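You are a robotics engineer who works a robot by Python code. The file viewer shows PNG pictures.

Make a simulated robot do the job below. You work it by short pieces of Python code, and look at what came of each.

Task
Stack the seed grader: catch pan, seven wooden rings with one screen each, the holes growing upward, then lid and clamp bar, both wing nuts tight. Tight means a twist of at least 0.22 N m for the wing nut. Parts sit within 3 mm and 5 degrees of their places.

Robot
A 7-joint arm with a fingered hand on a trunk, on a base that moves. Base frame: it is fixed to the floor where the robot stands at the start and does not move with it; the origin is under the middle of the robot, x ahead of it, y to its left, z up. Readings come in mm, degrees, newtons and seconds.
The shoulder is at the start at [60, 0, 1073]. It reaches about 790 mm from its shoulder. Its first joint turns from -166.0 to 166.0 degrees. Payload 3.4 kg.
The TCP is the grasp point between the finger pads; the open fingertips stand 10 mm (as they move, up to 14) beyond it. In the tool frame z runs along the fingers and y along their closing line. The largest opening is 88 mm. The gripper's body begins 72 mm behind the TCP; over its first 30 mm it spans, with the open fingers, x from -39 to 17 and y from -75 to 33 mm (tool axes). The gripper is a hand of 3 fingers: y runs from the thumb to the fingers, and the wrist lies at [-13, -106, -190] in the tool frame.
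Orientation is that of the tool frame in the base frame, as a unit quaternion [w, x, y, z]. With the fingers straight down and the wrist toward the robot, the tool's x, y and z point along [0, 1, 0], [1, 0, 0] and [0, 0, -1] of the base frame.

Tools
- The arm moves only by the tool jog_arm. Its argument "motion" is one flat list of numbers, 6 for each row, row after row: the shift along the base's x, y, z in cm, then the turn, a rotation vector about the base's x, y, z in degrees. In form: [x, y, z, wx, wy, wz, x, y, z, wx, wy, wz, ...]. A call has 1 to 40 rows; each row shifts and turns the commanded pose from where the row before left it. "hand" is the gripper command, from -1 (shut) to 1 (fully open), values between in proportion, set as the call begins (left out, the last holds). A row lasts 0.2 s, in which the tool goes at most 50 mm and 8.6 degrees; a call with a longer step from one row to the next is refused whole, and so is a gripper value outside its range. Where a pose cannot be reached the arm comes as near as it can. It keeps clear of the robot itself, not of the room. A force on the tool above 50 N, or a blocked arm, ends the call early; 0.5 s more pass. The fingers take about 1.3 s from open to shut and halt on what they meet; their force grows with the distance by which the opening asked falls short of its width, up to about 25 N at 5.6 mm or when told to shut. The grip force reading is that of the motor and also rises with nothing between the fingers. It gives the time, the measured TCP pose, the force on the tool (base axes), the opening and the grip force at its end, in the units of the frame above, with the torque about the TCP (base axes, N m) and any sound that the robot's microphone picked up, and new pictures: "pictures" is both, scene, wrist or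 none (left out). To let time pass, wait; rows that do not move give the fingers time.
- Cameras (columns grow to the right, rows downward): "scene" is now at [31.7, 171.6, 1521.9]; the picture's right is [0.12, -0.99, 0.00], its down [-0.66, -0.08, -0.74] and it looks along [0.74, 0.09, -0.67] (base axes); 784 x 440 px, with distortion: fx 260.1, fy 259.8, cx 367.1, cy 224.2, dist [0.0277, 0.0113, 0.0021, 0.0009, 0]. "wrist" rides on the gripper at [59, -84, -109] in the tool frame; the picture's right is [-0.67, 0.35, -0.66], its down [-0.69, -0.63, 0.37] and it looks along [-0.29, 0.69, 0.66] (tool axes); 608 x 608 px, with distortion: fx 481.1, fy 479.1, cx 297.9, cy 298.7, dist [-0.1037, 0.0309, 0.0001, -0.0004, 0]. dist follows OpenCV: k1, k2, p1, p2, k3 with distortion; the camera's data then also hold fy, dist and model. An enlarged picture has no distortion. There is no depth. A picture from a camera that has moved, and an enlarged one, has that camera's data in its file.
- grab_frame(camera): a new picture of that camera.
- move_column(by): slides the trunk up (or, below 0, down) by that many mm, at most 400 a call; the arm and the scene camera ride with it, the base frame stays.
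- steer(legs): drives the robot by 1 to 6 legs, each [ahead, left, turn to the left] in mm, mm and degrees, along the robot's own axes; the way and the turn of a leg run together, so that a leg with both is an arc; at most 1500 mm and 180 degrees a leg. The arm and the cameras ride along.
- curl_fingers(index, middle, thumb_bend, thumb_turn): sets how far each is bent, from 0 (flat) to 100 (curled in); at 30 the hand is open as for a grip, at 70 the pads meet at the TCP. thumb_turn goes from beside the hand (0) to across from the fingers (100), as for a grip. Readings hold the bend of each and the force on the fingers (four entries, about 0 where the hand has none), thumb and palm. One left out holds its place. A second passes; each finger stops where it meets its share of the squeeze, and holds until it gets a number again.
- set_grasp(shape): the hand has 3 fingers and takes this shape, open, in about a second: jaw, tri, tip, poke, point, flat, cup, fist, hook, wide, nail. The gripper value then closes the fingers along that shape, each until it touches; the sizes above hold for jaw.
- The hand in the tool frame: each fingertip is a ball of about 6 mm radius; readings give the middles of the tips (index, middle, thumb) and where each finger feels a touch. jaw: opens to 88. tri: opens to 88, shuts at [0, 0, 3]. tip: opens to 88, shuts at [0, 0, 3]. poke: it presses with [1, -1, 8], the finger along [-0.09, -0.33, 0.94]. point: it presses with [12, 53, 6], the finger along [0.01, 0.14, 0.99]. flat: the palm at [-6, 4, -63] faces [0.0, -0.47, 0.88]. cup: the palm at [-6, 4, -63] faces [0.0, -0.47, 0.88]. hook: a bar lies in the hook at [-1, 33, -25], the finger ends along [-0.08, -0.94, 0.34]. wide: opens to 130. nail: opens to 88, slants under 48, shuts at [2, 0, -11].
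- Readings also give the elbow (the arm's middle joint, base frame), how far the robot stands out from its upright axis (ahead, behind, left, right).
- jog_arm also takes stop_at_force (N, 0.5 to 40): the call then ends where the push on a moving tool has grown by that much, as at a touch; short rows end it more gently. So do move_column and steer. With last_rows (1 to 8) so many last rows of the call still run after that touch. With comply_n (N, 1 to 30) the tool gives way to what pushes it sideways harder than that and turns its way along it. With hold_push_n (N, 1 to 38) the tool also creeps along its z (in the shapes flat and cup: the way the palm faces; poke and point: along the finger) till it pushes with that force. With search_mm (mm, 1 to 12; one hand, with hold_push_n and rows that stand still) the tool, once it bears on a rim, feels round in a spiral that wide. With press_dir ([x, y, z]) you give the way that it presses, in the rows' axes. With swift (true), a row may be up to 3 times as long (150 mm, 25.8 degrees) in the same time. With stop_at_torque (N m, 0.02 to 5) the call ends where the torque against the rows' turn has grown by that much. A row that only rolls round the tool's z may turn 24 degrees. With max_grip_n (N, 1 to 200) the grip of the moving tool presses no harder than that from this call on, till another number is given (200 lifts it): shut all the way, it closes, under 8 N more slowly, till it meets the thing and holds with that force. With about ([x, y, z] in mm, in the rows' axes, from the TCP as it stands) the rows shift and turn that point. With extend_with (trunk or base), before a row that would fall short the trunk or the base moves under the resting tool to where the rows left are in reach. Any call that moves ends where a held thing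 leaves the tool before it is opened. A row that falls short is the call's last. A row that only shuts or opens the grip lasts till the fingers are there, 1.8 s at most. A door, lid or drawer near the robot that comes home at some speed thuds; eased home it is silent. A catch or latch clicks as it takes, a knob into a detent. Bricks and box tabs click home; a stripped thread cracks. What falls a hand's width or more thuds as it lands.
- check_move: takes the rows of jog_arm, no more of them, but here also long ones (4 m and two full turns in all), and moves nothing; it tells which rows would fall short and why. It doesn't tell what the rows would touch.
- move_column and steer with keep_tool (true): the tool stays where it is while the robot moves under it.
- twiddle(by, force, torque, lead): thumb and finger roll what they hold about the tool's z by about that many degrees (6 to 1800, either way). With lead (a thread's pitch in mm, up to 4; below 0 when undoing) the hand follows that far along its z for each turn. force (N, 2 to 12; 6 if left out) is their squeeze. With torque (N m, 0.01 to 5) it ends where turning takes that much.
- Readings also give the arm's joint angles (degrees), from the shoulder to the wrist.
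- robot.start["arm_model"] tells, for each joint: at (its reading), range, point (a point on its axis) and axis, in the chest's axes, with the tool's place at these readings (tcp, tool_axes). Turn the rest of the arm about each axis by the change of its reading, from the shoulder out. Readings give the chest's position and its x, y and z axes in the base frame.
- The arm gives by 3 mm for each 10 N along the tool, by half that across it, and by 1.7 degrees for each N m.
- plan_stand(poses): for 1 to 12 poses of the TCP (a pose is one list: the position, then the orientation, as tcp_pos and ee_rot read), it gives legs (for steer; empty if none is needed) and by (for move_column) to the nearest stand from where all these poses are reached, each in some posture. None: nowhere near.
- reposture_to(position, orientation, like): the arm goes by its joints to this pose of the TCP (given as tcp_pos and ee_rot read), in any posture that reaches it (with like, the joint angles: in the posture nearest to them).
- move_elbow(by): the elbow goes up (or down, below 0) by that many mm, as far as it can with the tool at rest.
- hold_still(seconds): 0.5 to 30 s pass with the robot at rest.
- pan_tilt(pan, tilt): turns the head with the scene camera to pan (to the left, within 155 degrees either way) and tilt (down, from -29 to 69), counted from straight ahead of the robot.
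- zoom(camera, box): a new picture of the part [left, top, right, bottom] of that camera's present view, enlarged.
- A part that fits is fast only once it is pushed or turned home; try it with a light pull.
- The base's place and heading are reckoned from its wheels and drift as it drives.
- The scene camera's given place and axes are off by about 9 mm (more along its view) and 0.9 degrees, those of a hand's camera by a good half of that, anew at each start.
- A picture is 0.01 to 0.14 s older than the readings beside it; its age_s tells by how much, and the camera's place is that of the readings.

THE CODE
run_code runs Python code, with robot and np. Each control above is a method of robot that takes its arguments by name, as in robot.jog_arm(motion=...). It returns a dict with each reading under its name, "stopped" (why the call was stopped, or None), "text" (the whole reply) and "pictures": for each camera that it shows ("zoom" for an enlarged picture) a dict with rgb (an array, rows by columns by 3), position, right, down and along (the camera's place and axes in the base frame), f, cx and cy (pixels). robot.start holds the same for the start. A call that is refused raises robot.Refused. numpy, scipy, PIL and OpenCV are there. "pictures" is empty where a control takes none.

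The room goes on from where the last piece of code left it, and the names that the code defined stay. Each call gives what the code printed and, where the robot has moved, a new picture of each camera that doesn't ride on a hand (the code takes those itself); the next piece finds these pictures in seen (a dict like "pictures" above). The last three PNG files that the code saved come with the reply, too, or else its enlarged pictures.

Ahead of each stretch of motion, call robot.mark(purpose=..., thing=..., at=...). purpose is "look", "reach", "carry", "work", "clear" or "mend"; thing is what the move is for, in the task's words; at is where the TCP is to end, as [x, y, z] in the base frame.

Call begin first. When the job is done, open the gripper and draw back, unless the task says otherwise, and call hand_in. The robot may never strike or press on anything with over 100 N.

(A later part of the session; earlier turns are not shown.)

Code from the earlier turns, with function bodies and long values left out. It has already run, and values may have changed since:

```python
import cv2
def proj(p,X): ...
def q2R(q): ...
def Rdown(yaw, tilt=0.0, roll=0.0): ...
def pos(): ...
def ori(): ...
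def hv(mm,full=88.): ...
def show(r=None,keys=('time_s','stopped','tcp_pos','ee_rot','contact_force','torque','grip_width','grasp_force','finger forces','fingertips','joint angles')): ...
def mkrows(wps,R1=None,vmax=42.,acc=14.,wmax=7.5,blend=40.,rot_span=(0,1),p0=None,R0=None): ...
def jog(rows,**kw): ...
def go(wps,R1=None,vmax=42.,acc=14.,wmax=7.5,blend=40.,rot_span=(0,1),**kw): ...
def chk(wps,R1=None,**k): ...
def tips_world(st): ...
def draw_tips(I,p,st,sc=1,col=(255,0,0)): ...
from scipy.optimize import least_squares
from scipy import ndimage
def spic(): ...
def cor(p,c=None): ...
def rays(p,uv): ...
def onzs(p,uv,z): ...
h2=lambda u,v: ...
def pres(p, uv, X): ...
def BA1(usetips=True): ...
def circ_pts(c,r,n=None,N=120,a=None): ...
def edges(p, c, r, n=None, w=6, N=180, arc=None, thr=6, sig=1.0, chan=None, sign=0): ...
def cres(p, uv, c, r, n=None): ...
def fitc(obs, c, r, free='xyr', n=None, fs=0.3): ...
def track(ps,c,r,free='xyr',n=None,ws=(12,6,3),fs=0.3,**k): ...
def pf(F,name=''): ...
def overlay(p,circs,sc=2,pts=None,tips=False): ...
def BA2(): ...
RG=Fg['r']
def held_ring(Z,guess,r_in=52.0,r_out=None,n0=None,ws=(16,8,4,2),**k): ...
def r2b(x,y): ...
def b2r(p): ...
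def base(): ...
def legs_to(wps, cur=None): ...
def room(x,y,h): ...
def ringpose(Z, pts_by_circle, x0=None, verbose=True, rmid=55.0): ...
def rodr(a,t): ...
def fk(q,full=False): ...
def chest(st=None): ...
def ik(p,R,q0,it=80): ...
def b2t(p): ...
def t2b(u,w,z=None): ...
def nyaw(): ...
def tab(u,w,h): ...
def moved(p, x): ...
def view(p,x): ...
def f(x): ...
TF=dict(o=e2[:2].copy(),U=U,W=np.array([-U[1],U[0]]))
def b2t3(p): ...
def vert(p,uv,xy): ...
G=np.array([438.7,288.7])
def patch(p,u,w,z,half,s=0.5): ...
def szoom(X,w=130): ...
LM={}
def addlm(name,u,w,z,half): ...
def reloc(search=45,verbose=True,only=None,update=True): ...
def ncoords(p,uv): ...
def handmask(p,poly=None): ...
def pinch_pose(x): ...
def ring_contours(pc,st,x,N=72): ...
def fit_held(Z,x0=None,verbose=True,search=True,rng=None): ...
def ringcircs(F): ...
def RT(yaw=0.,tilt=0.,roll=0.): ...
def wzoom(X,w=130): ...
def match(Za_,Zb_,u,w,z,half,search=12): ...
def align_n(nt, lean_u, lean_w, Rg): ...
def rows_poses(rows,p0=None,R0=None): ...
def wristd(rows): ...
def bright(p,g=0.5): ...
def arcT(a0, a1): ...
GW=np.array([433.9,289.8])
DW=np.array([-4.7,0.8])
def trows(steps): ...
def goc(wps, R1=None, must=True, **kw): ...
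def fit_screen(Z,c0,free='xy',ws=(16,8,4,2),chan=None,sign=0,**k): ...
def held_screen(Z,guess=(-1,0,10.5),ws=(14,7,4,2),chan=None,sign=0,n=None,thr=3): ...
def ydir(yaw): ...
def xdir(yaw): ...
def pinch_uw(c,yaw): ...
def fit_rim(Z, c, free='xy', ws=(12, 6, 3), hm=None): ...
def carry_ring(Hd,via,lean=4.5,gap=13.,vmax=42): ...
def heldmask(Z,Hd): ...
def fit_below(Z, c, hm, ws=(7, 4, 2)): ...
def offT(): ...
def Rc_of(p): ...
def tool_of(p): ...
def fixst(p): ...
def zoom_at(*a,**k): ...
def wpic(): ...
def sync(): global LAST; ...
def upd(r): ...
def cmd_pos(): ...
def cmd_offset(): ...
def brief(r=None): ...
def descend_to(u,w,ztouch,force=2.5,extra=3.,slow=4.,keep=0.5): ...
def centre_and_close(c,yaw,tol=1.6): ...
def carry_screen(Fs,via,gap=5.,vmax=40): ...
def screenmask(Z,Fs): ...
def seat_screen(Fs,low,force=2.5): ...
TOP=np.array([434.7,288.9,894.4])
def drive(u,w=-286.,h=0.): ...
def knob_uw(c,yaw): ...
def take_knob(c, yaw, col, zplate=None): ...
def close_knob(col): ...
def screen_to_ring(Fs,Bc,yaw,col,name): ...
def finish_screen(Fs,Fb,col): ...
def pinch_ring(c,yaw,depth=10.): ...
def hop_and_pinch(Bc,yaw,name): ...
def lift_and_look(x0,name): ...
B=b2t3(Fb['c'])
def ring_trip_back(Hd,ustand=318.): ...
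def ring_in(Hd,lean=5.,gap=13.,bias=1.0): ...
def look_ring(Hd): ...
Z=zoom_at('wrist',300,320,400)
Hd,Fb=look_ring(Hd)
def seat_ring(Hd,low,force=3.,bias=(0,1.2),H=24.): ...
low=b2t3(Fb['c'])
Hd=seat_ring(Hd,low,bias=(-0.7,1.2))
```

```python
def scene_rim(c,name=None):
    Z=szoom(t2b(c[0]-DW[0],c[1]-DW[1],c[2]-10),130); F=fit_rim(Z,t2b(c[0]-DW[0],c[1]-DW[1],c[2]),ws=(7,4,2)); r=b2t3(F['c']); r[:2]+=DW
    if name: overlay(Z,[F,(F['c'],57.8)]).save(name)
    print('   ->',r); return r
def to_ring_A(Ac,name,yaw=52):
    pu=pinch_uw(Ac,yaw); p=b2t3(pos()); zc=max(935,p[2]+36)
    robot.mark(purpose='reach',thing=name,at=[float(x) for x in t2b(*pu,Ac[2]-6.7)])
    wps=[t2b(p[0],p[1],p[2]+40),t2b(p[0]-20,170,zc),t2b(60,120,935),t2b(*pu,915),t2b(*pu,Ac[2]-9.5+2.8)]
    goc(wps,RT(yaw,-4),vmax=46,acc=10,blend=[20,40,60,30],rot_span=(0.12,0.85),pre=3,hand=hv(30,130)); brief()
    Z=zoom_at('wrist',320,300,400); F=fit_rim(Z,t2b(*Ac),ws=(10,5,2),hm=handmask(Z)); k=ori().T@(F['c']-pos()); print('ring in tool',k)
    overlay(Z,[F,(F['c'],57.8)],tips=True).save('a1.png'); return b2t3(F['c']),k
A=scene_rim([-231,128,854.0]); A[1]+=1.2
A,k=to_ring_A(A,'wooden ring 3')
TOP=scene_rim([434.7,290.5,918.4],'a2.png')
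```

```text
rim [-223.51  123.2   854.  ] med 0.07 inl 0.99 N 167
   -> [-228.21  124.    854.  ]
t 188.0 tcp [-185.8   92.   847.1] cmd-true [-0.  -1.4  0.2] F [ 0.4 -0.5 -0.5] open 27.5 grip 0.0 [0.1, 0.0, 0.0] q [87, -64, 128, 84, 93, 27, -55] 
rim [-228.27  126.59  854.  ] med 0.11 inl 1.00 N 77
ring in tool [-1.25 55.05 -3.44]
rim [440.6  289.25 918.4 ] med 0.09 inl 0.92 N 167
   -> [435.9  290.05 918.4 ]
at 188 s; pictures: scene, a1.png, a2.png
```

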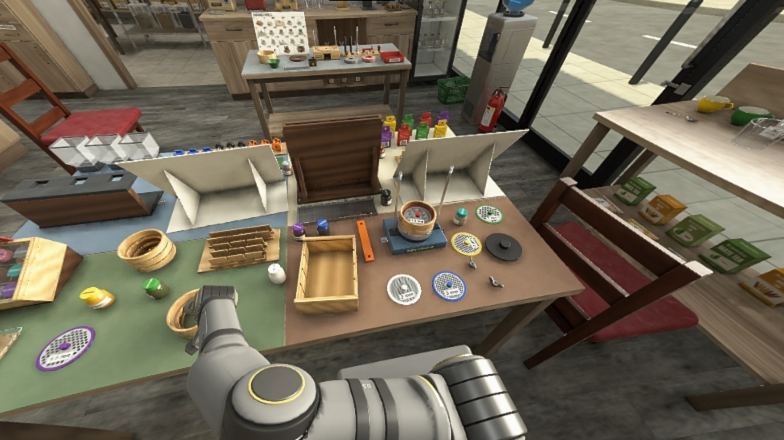

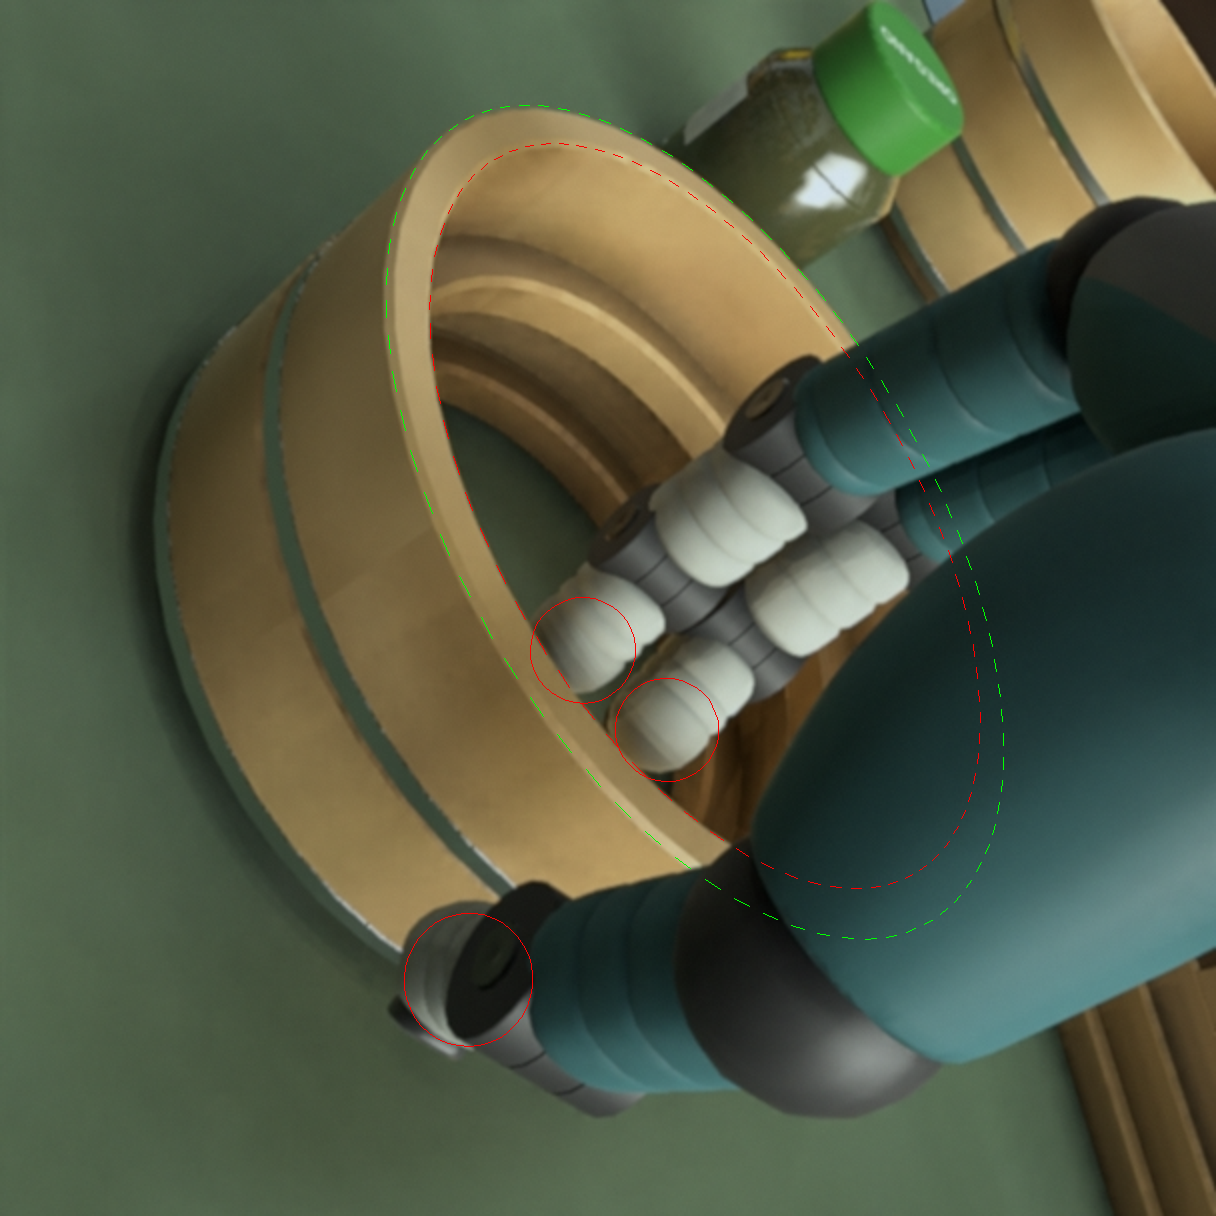

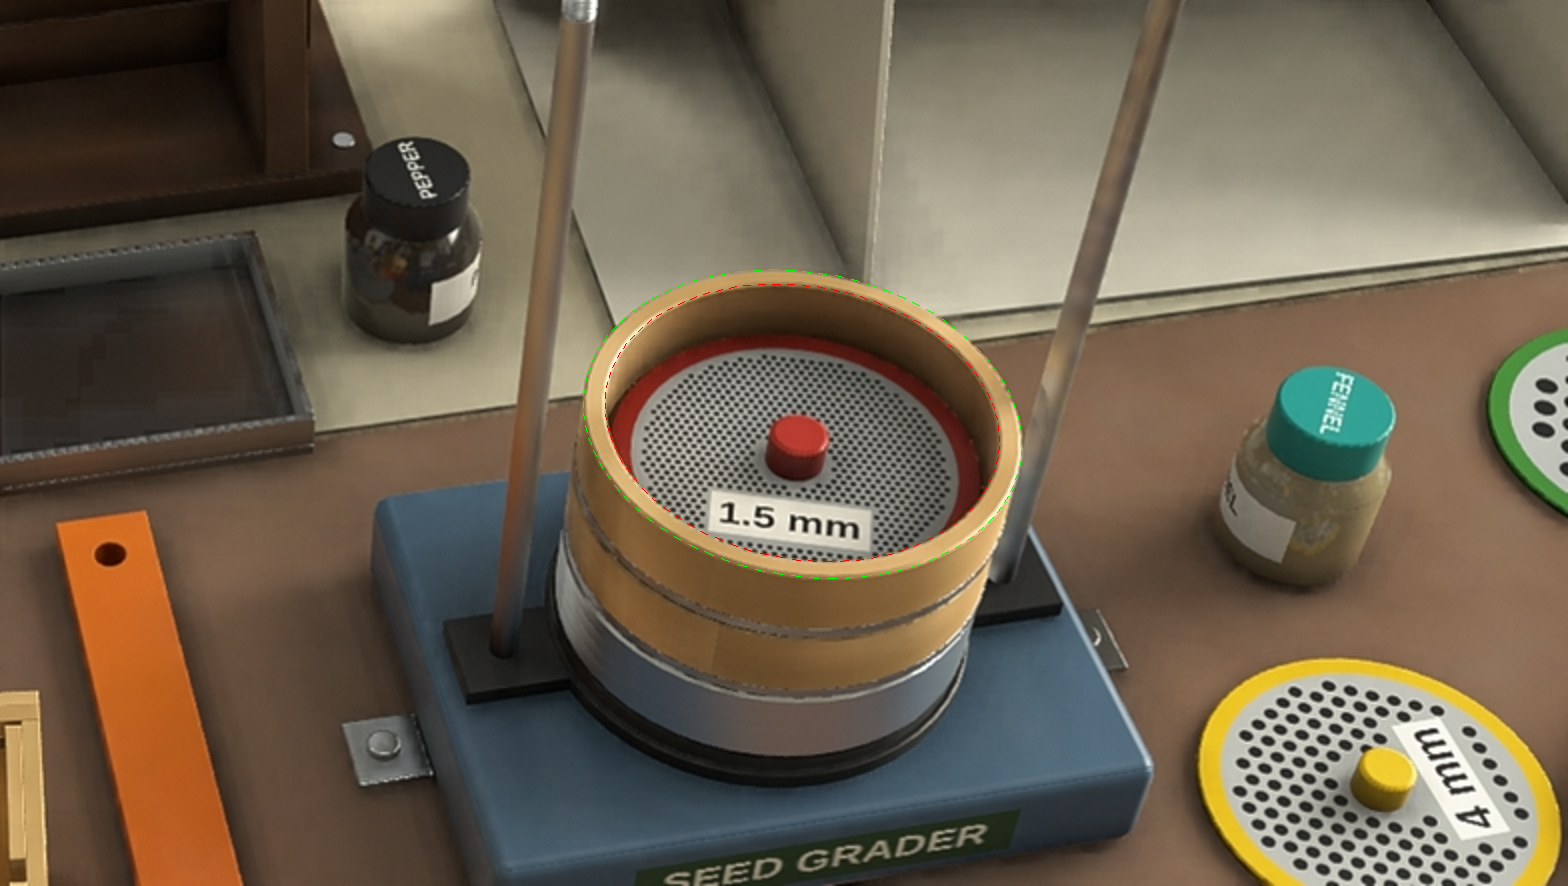

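```python
reloc(search=8,update=False)
jog([[0]*6]*2,hand=-1,max_grip_n=200); brief()
Hd=lift_and_look([0,10,2,9,0,0],'wooden ring 3')
p=b2t3(pos())
carry_ring(Hd,lambda zc:[(p[0]+5,p[1],zc-5),(250,140,zc+5)],lean=5); brief()
Hd,Fb=look_ring(Hd)
```

```text
reloc: turn 0.01, shift at grader [ 0.   -0.02] inliers 11/11 fennel(-0.0,0.2) oregano(0.1,0.1) turmeric(0.1,0.0) salt(0.1,-0.0) k1(-0.0,-0.2) s7(-0.0,0.0) s5(-0.0,0.0) pepper(0.0,0.3) boxc(0.0,0.1) basec(-0.0,-0.3) nut2(-0.1,-0.1)
robot in table frame [ 310.47 -284.97] heading -1.3
t 189.8 tcp [-185.8   91.8  847.3] cmd-true [-0.1 -1.1 -0. ] F [0.3 0.2 0.4] open 0.0 grip 24.8 [17.5, 7.1, 24.3] q [87, -64, 128, 84, 93, 27, -55] 
   >> mean force: [-0.22, 0.04, 0.37] / touch: [[5.3, 2.1, 3.5], [-8.9, 2.1, 3.0], [0.0, -2.8, 3.2]]
t 191.4 tcp [-184.7   93.8  882.1] cmd-true [-1.2 -1.9 -0.8] F [ 1.3  0.6 -0.5] open 0.0 grip 25.1 [17.3, 8.9, 26.1] q [85, -61, 124, 84, 87, 30, -49] 
   >> touch: [[5.5, 2.6, 4.6], [-7.9, 2.9, 2.5], [-1.1, -3.3, 2.8]]
held: yaw -6.4 tilt 9.1 roll -2.2 depth 9.6 slack 0.1 0.0 | table c [-231.71  123.04  883.47] lean u,w [-5.65  1.28] med 0.12 N 175
rod clearance 8.8
t 196.7 tcp [441.8 237.6 957.8] cmd-true [-0.3 -2.2  0.4] F [-0.4  0.1 -0.9] open 0.0 grip 24.7 [16.8, 8.8, 25.5] q [51, 21, 32, 112, 29, 15, -50] 
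   >> touch: [[4.3, 1.9, 3.6], [-9.2, 3.0, 3.1], [0.1, -3.0, 3.0]]
held: yaw -5.3 tilt 11.8 roll -2.4 depth 10.8 slack 0.0 0.0 | table c [437.41 293.   958.53] lean u,w [-0.03  7.44] med 0.14 N 162
below [435.77 289.3  918.4 ] med 0.19 inl 1.00 N 57
at 197 s; pictures: scene, a1.png
```

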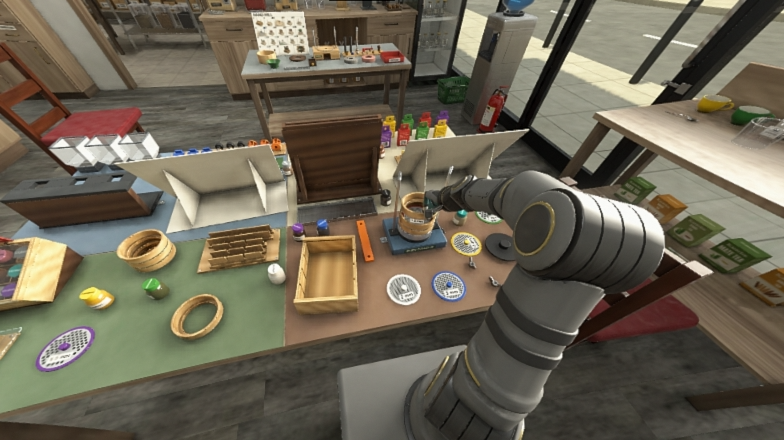

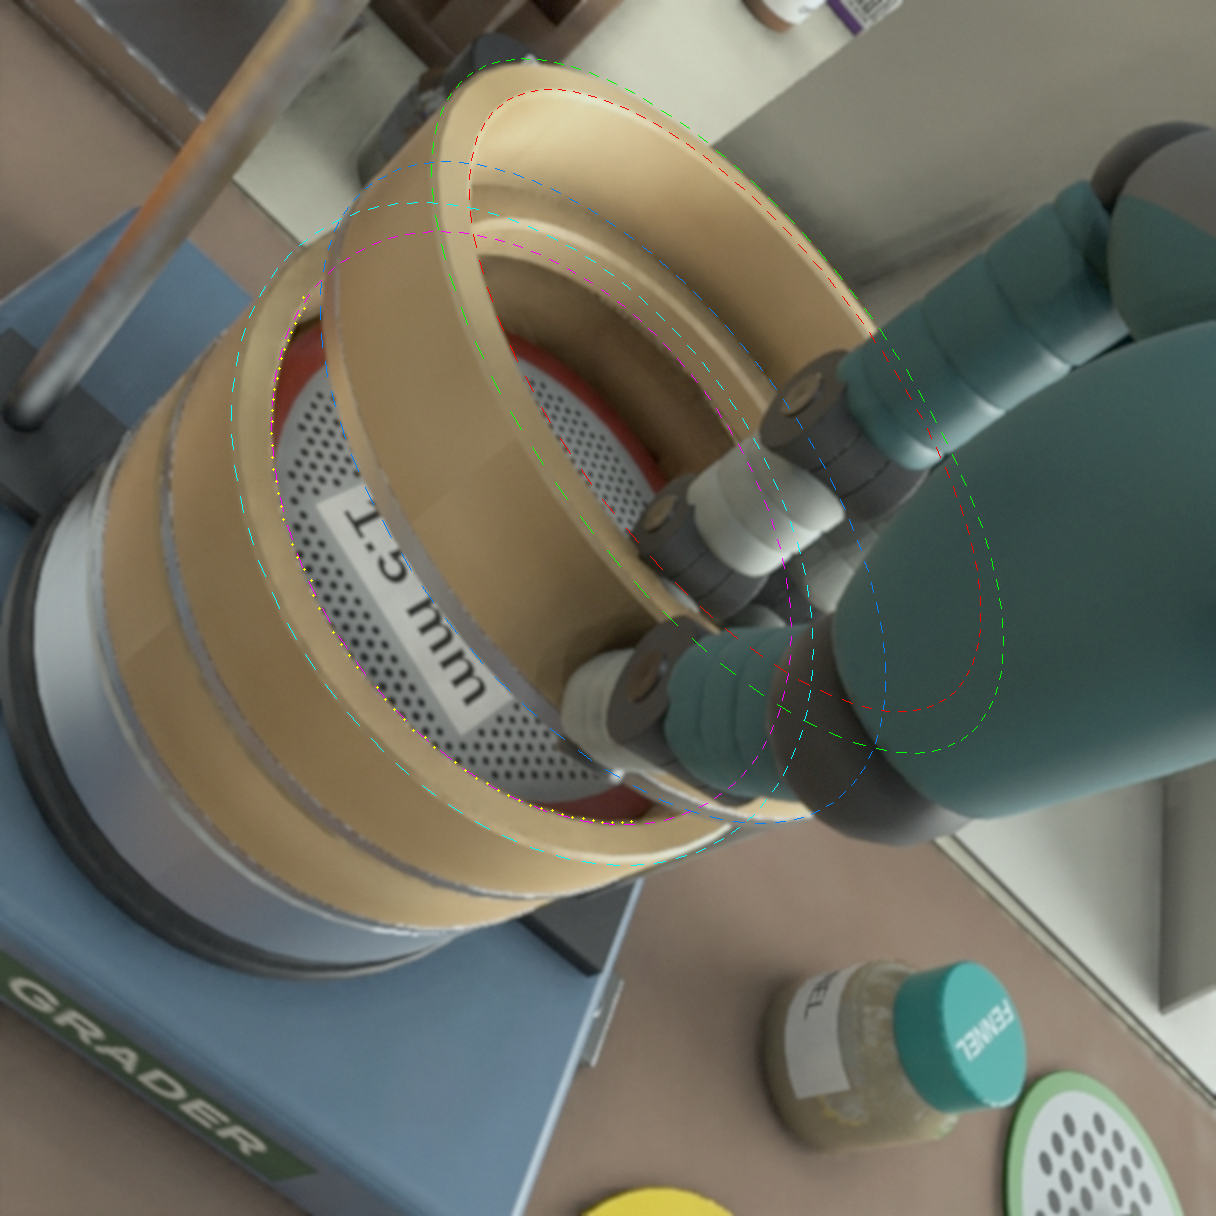

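```python
low=b2t3(Fb['c'])
Hd=seat_ring(Hd,low,bias=(-1.4,0.8))
```

```text
t 199.7 tcp [438.2 235.1 933. ] cmd-true [ 0.4 -0.3  1.1] F [ 0.2 -0.2  0.5] open 0.0 grip 24.9 [16.7, 8.7, 25.3] q [53, 24, 34, 113, 30, 10, -54] | stopped
   >> touch: [[4.6, 2.2, 3.1], [-6.7, 1.6, 3.4], [1.2, -4.6, 2.8]] / stopped in row 11
miss [-0.55 -0.57 -1.57]
held: yaw -4.2 tilt 4.9 roll -2.5 depth 11.2 slack -1.1 -0.0 | table c [435.25 288.68 940.82] lean u,w [-0.1   0.54] med 0.32 N 183
against its place [-0.52 -0.61 -1.58]
at 200 s; pictures: scene, a2.png
```

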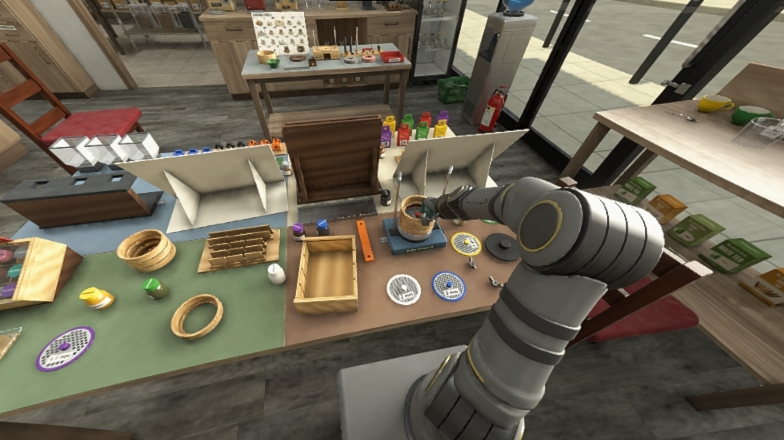

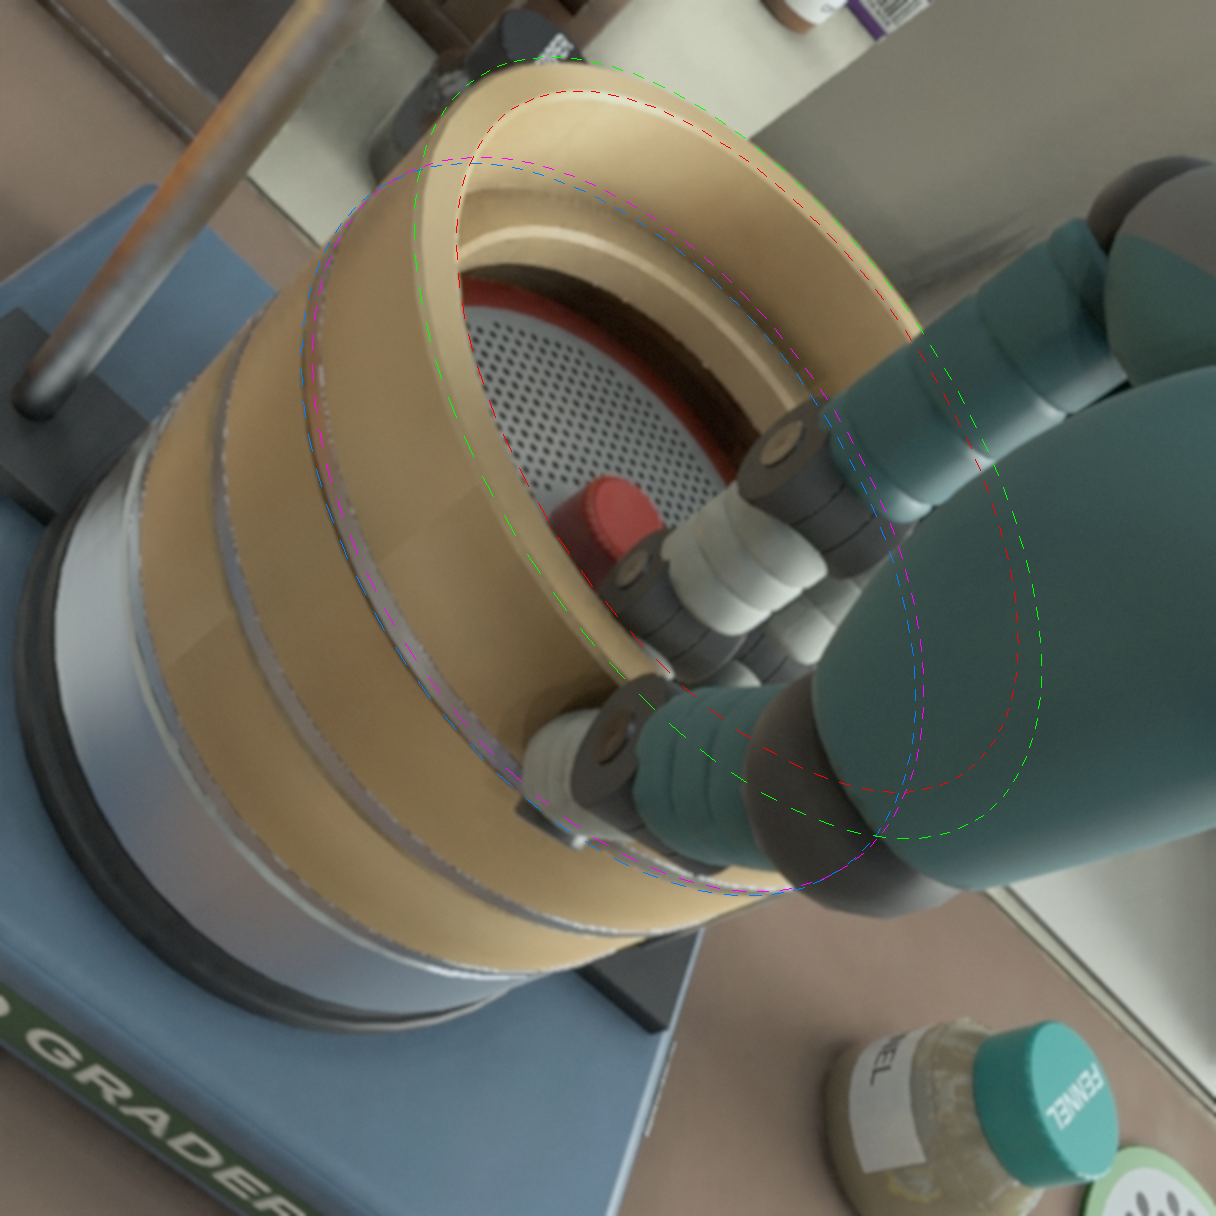

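```python
TOP=np.array([435.0,289.2,942.2])
def scene_screen(c,col=None):
    Z=szoom(t2b(c[0],c[1],803),130); F=fit_screen(Z,t2b(c[0],c[1],802.4),ws=(6,3,2),**(col or {})); pf(F); r=b2t3(F['c']); r[:2]+=DW; return r
S2=scene_screen((347,95)); print(S2)
p=b2t3(pos())
for Y in (-50,-35,35,50):
    ku=knob_uw(S2,Y)
    wps=[t2b(p[0],p[1],p[2]+40),t2b(p[0]-15,165,p[2]+30),t2b(*ku,870),t2b(*ku,818)]
    rows=mkrows(wps,RT(Y),vmax=40,acc=10,blend=[20,30,30],rot_span=(0.15,0.8))
    print(Y,wristd(rows).min(),robot.check_move(motion=[float(x) for x in rows.ravel()])['text'].split('\n')[0])
```

```text
c [1335.08 -499.2   802.4 ] r 44.31 tilt [0. 0.] med 0.33 inl 0.80 N 180
[343.01  95.68 802.4 ]
-50 248.0 every row is in reach
-35 229.0 would fall short: row 8 (row 8: joint 4 at its end (1 is at the shoulder); short by 12.0 mm and 2.0 degrees; another posture of the arm reaches the last pose; with extend_with the robot looks for a place from which the rows are in reach)
35 264.0 every row is in reach
50 289.0 every row is in reach
at 200 s; pictures: scene, 684_zoom.png
```

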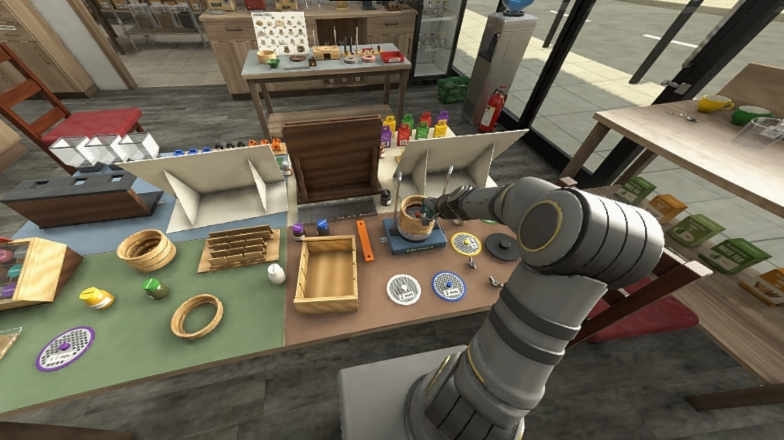

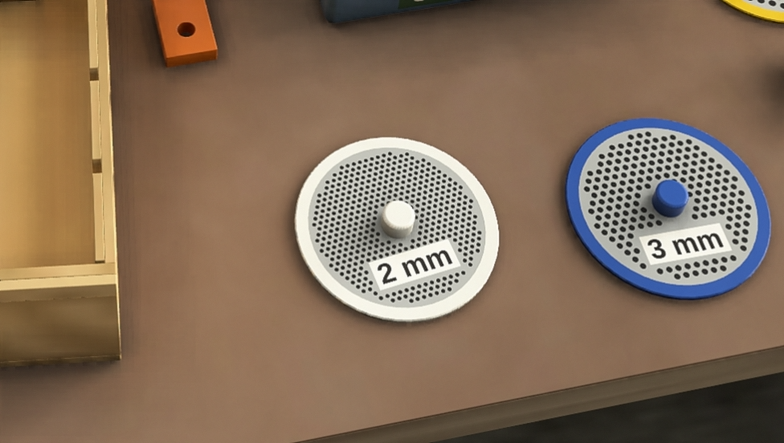

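```python
_edges=edges
def edges(p,c,r,n=None,close=None,**k):
    if close:
        pc=cor(p); s=pc['f']/((np.asarray(c)-pc['position'])@np.asarray(pc['along'])); ks=int(close*s)|1
        q=dict(p); q['rgb']=cv2.morphologyEx(np.asarray(p['rgb']).astype(np.uint8),cv2.MORPH_CLOSE,cv2.getStructuringElement(cv2.MORPH_ELLIPSE,(ks,ks))); p=q
    return _edges(p,c,r,n,**k)
def held_screen(Z,guess=(-1,0,10.5),ws=(14,7,4,2),n=None,thr=3,**col):
    st=Z['st']; R=q2R(st['ee_rot']); P=np.array(st['tcp_pos'])
    F=track([Z],P+R@np.array(guess,float),RG,free='xyzab',ws=ws,n=n,thr=thr,**col)
    F['tool']=R.T@(F['c']-P); n=F['n']/np.linalg.norm(F['n']); F['nt']=R.T@n
    print('screen: tool',F['tool'],'table',b2t3(F['c']),'lean u,w',np.degrees([n[:2]@TF['U'],n[:2]@TF['W']]),'med %.2f inl %.2f N %d'%(F['med'],F['inl'],F['N']))
    return F
WHITE=dict(chan=[.33,.33,.33],sign=1,close=3.4)
S2=scene_screen((347,95),WHITE); S2[2]=802.0; print(S2)
def take_knob(c,yaw,col):
    Z=zoom_at('wrist',280,390,400); F=fit_screen(Z,t2b(*c),ws=(14,7,3),thr=2,**col); c=b2t3(F['c']); k=ori().T@(F['c']-pos()); print('knob',c,'in tool',k,'N',F['N'],'med %.2f inl %.2f'%(F['med'],F['inl']))
    overlay(Z,[F],tips=True).save('a1.png')
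    assert F['N']>60 and F['inl']>0.8
    e=knob_uw(c,yaw)-b2t(pos()); o=offT(); e=e-0.3*o[:2]; n=int(np.ceil((k[2]-10.3+o[2]+3)/1.4))
    jog(trows([(e[0]*.6,e[1]*.6,-0.4),(e[0]*.4,e[1]*.4,-0.6)]+[(0,0,-1.4)]*max(n,3)+[(0,0,0.15)]),stop_at_force=2.2,last_rows=1); brief()
    Z=zoom_at('wrist',280,390,400); F=fit_screen(Z,F['c'],ws=(6,3,2),thr=2,**col); k=ori().T@(F['c']-pos()); print('in tool',k)
    return k
def close_knob(col):
    jog([[0]*6]*3,hand=-1,max_grip_n=14); brief()
    Z=zoom_at('wrist',280,390,400); F=held_screen(Z,(-1,1,10.5),thr=2,**col); overlay(Z,[F],tips=True).save('a1.png'); return F
Y=35; ku=knob_uw(S2,Y)
robot.mark(purpose='reach',thing='2 mm screen',at=[float(x) for x in t2b(*ku,812.5)])
wps=[t2b(p[0],p[1],p[2]+40),t2b(p[0]-15,165,p[2]+30),t2b(*ku,870),t2b(*ku,817.5)]
goc(wps,RT(Y),vmax=40,acc=10,blend=[20,30,30],rot_span=(0.15,0.8),pre=3,hand=hv(35,130)); brief()
k=take_knob(S2,Y,WHITE)
if abs(k[0]+0.3)<2.2: Fs=close_knob(WHITE)
TOP=scene_rim(TOP,'a2.png')
```

```text
c [1335.16 -499.3   802.4 ] r 44.31 tilt [0. 0.] med 0.25 inl 1.00 N 180
[343.01  95.55 802.  ]
t 204.3 tcp [343.4  95.3 818.9] cmd-true [-0.1 -0.7 -1.4] F [-0.4 -0.1  0.2] open 35.2 grip 0.0 [0.0, 0.0, 0.0] q [79, 44, 55, 138, 46, 1, -119] 
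knob [342.33  95.66 802.  ] in tool [ 0.69  0.87 16.91] N 140 med 0.12 inl 1.00
t 207.0 tcp [343.3  95.1 812.7] cmd-true [-0.5 -0.9  0.1] F [ 0.2 -1.   0.2] open 35.6 grip 0.0 [0.7, 0.0, 0.0] q [79, 45, 55, 138, 46, -1, -119] 
   >> touch: [[7.7, 25.1, 9.8], -, -] / a touch in row 8; it went on from row 9
in tool [ 0.07  1.08 10.68]
t 208.9 tcp [342.8  94.6 812.8] cmd-true [-0.1 -0.4 -0. ] F [ 1.  -1.1  3.2] open 8.5 grip 13.8 [2.2, 0.8, 4.8] q [79, 45, 55, 138, 46, -1, -119] 
   >> mean force: [-0.37, 0.18, 2.74] / touch: [[3.8, 4.2, 5.3], [-6.4, 2.5, 3.3], [1.0, -15.2, 5.6]]
screen: tool [-0.31 -3.31 11.06] table [344.97  92.06 801.71] lean u,w [-0.04  0.08] med 0.02 inl 1.00 N 140
rim [440.92 287.92 942.2 ] med 0.09 inl 0.97 N 168
   -> [436.22 288.72 942.2 ]
at 209 s; pictures: scene, a1.png, a2.png
```

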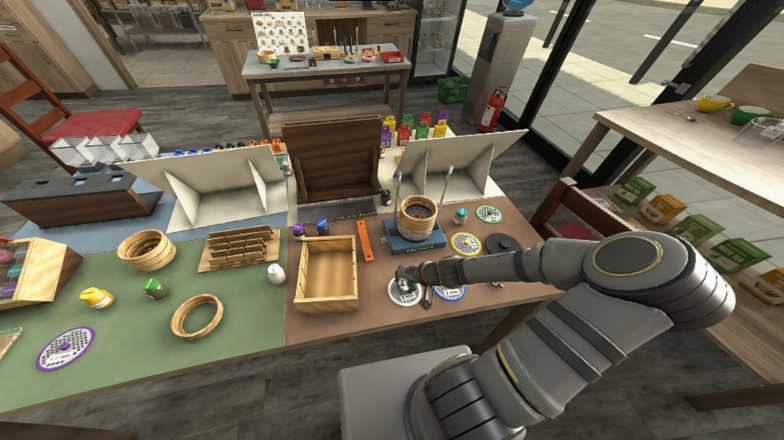

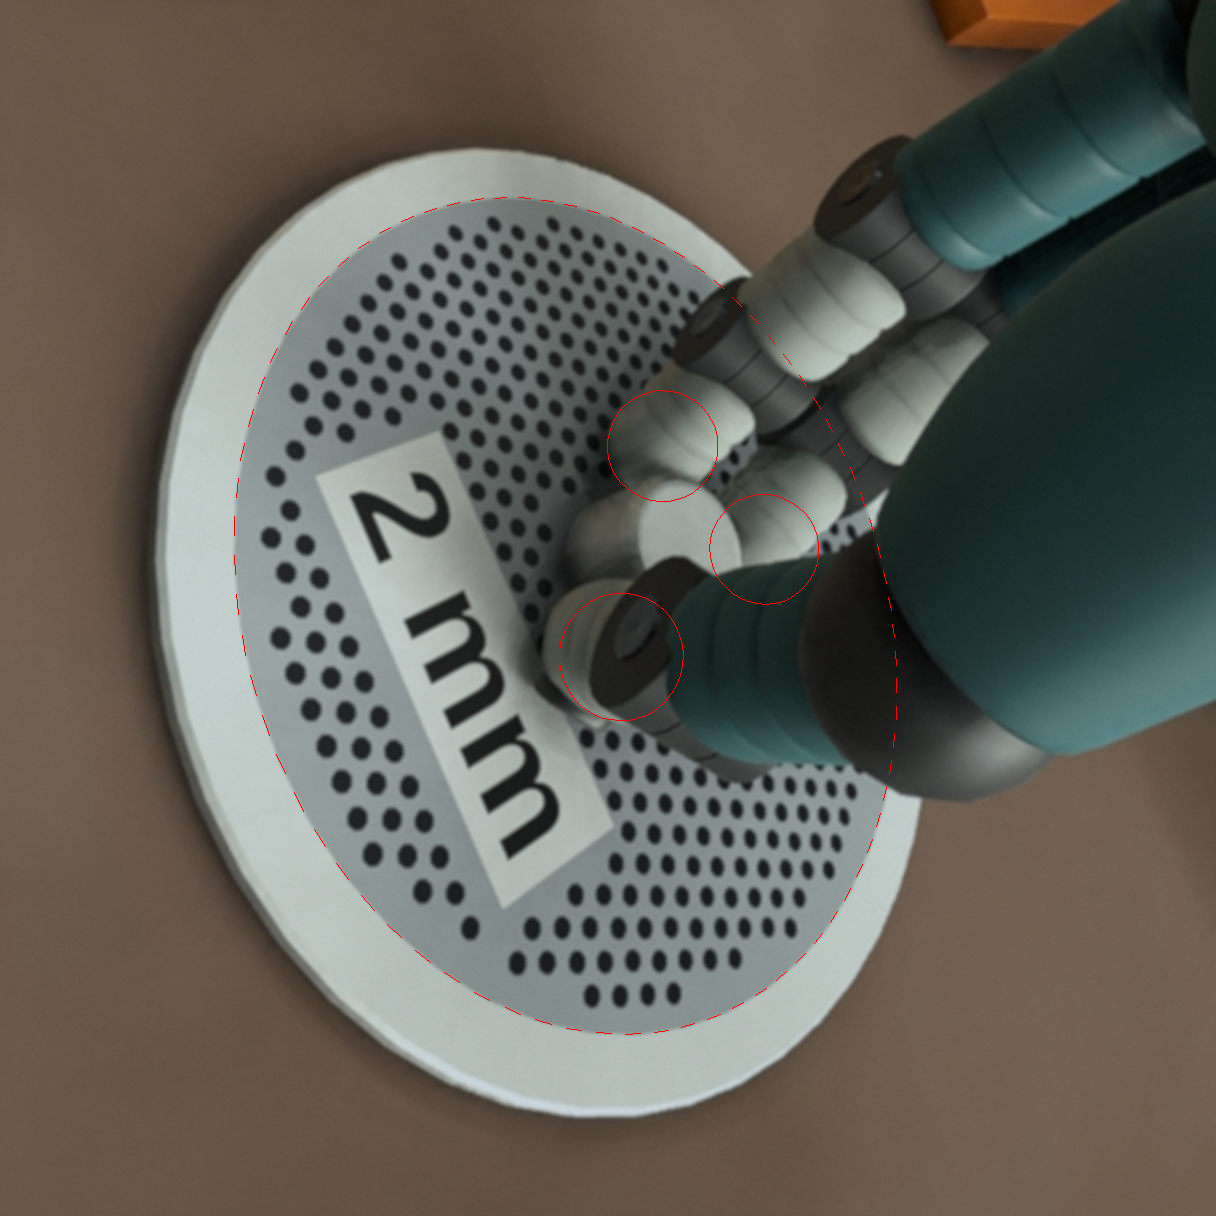

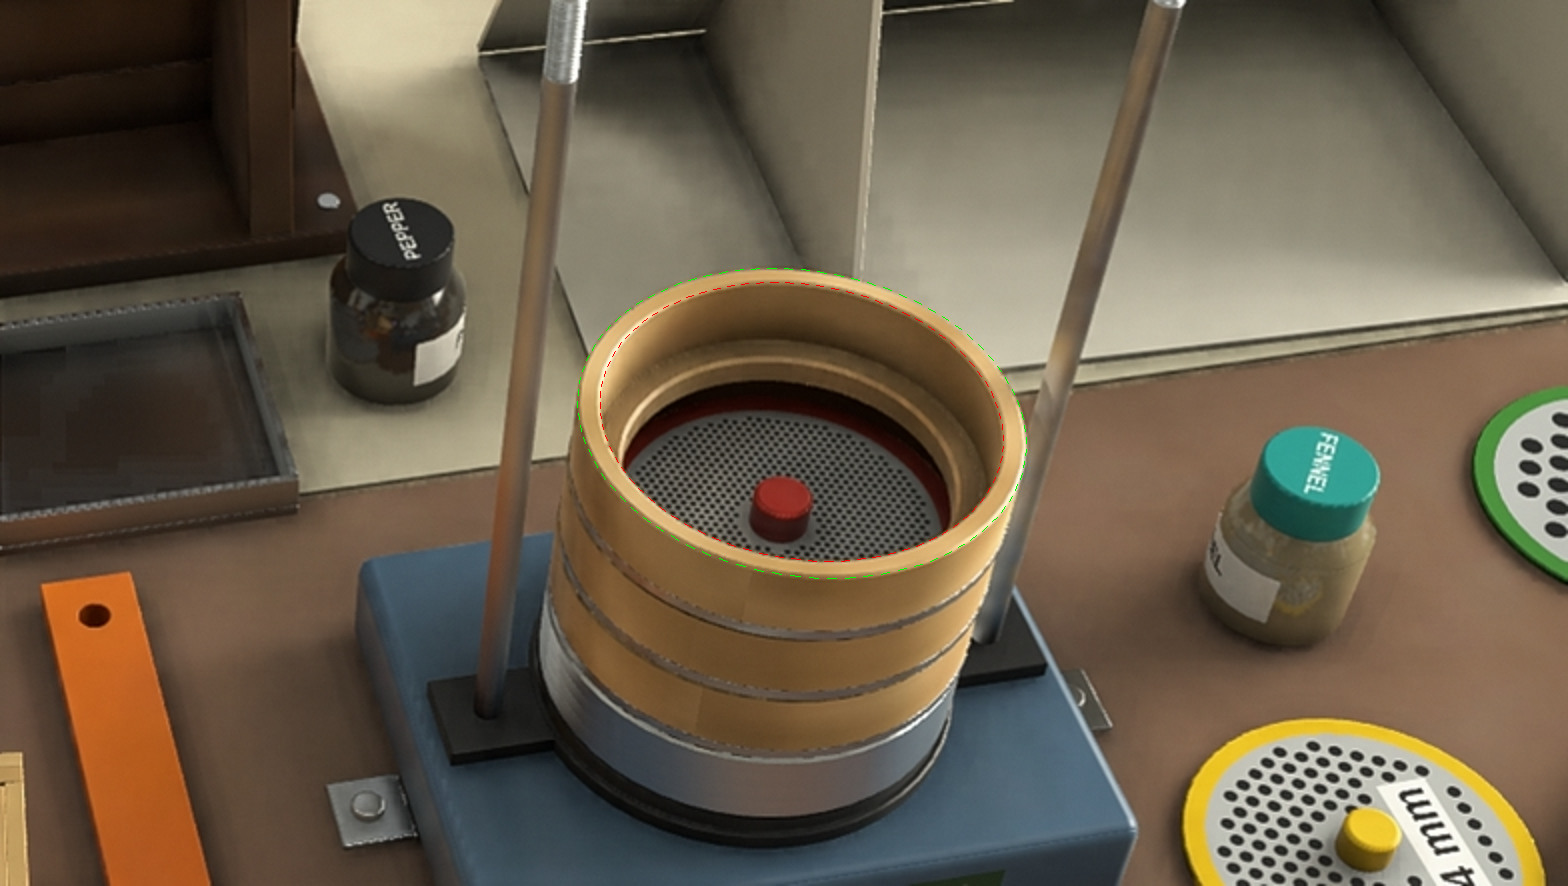

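```python
jog(trows([(0,0,0.7),(0,0,0.3)])+[[0]*6]*2); brief()
Z=zoom_at('wrist',280,390,400); Fs=held_screen(Z,(-1,-1,10.5),thr=2,**WHITE); overlay(Z,[Fs],tips=True).save('a1.png')
def rod_edges(Z,xy,z0,z1,rad=4.,w=5,n=30,hm=None):
    pc=cor(Z); im=np.asarray(Z['rgb']).astype(np.float32); out=[]; H,W=im.shape[:2]
    d=np.asarray(xy)[:2]-pc['position'][:2]; D=np.linalg.norm(d); d/=D; t=np.array([-d[1],d[0],0])
    for z in np.linspace(z0,z1,n):
        X=np.r_[xy[:2],z]; a,b=proj(pc,[X-rad*t,X+rad*t]); ax=proj(pc,[X,X+[0,0,1]]); ax=(ax[1]-ax[0]); ax/=np.linalg.norm(ax); m=np.array([ax[1],-ax[0]])
        if min(a.min(),b.min())<w+5 or max(a[0],b[0])>W-w-6 or max(a[1],b[1])>H-w-6: continue
        if hm is not None and (hm[int(a[1]),int(a[0])] or hm[int(b[1]),int(b[0])]): continue
        s=np.arange(-w-2,w+2.01,0.25); g=0
        for q0 in (a,b):
            prof=0
            for k in(-2,-1,0,1,2):
                q=q0+np.outer(s,m)+k*ax; prof=prof+np.stack([ndimage.map_coordinates(im[...,c],[q[:,1],q[:,0]],order=1) for c in range(3)],1)/5
            g=g+np.sqrt(np.linalg.norm(ndimage.gaussian_filter1d(prof,3,axis=0,order=1),axis=1))
        g[np.abs(s)>w]=0; i=g.argmax(); out.append((a+b)/2+s[i]*m)
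    return np.array(out).reshape(-1,2)
def rod_res(Z,uv,xy):
    o,d=rays(cor(Z),uv); v=np.asarray(xy)[:2]-o[:2]; return (d[:,0]*v[1]-d[:,1]*v[0])/np.linalg.norm(d[:,:2],axis=1)
def axis_check(ztop,name=None):
    Z=szoom(t2b(*G,ztop-20),140); out=[]
    for s in (-1,1):
        xy=t2b(G[0]+74.1*s,G[1]); uv=rod_edges(Z,xy,max(860,ztop-60),min(1060,ztop+70)); out.append((xy,uv))
    s=least_squares(lambda x:np.concatenate([rod_res(Z,uv,xy+x[0]*TF['U']) for xy,uv in out if len(uv)]),[0.],loss='cauchy',f_scale=0.2)
    print('rods shift u %.2f'%s.x[0],[np.median(rod_res(Z,uv,xy)).round(2) for xy,uv in out if len(uv)])
    for dz in (-1,0,1):
        F=fit_rim(Z,t2b(G[0]+1,G[1],ztop+dz),ws=(6,3,2))
    if name: overlay(Z,[F],pts=np.concatenate([uv for _,uv in out])).save(name)
axis_check(942.2,'a2.png')
```

```text
t 209.8 tcp [342.9  94.1 813.7] cmd-true [-0.4  0.1  0. ] F [-0.   0.1 -0.4] open 7.3 grip 10.4 [5.8, 3.7, 9.1] q [79, 45, 55, 138, 46, -1, -119] 
   >> mean force: [0.05, 0.13, -0.77] / touch: [[4.4, 2.8, 2.6], [-7.3, 3.2, 3.2], [-1.7, -11.1, 2.3]]
screen: tool [-0.52 -2.33 11.05] table [344.69  92.48 802.68] lean u,w [-0.51  0.48] med 0.01 inl 1.00 N 139
rods shift u -0.12 [np.float64(0.0), np.float64(-0.53)]
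rim [441.4  288.78 941.2 ] med 0.13 inl 0.97 N 169
rim [440.91 287.83 942.2 ] med 0.09 inl 0.96 N 167
rim [440.4 286.9 943.2] med 0.13 inl 0.94 N 167
at 210 s; pictures: scene, a1.png, a2.png
```

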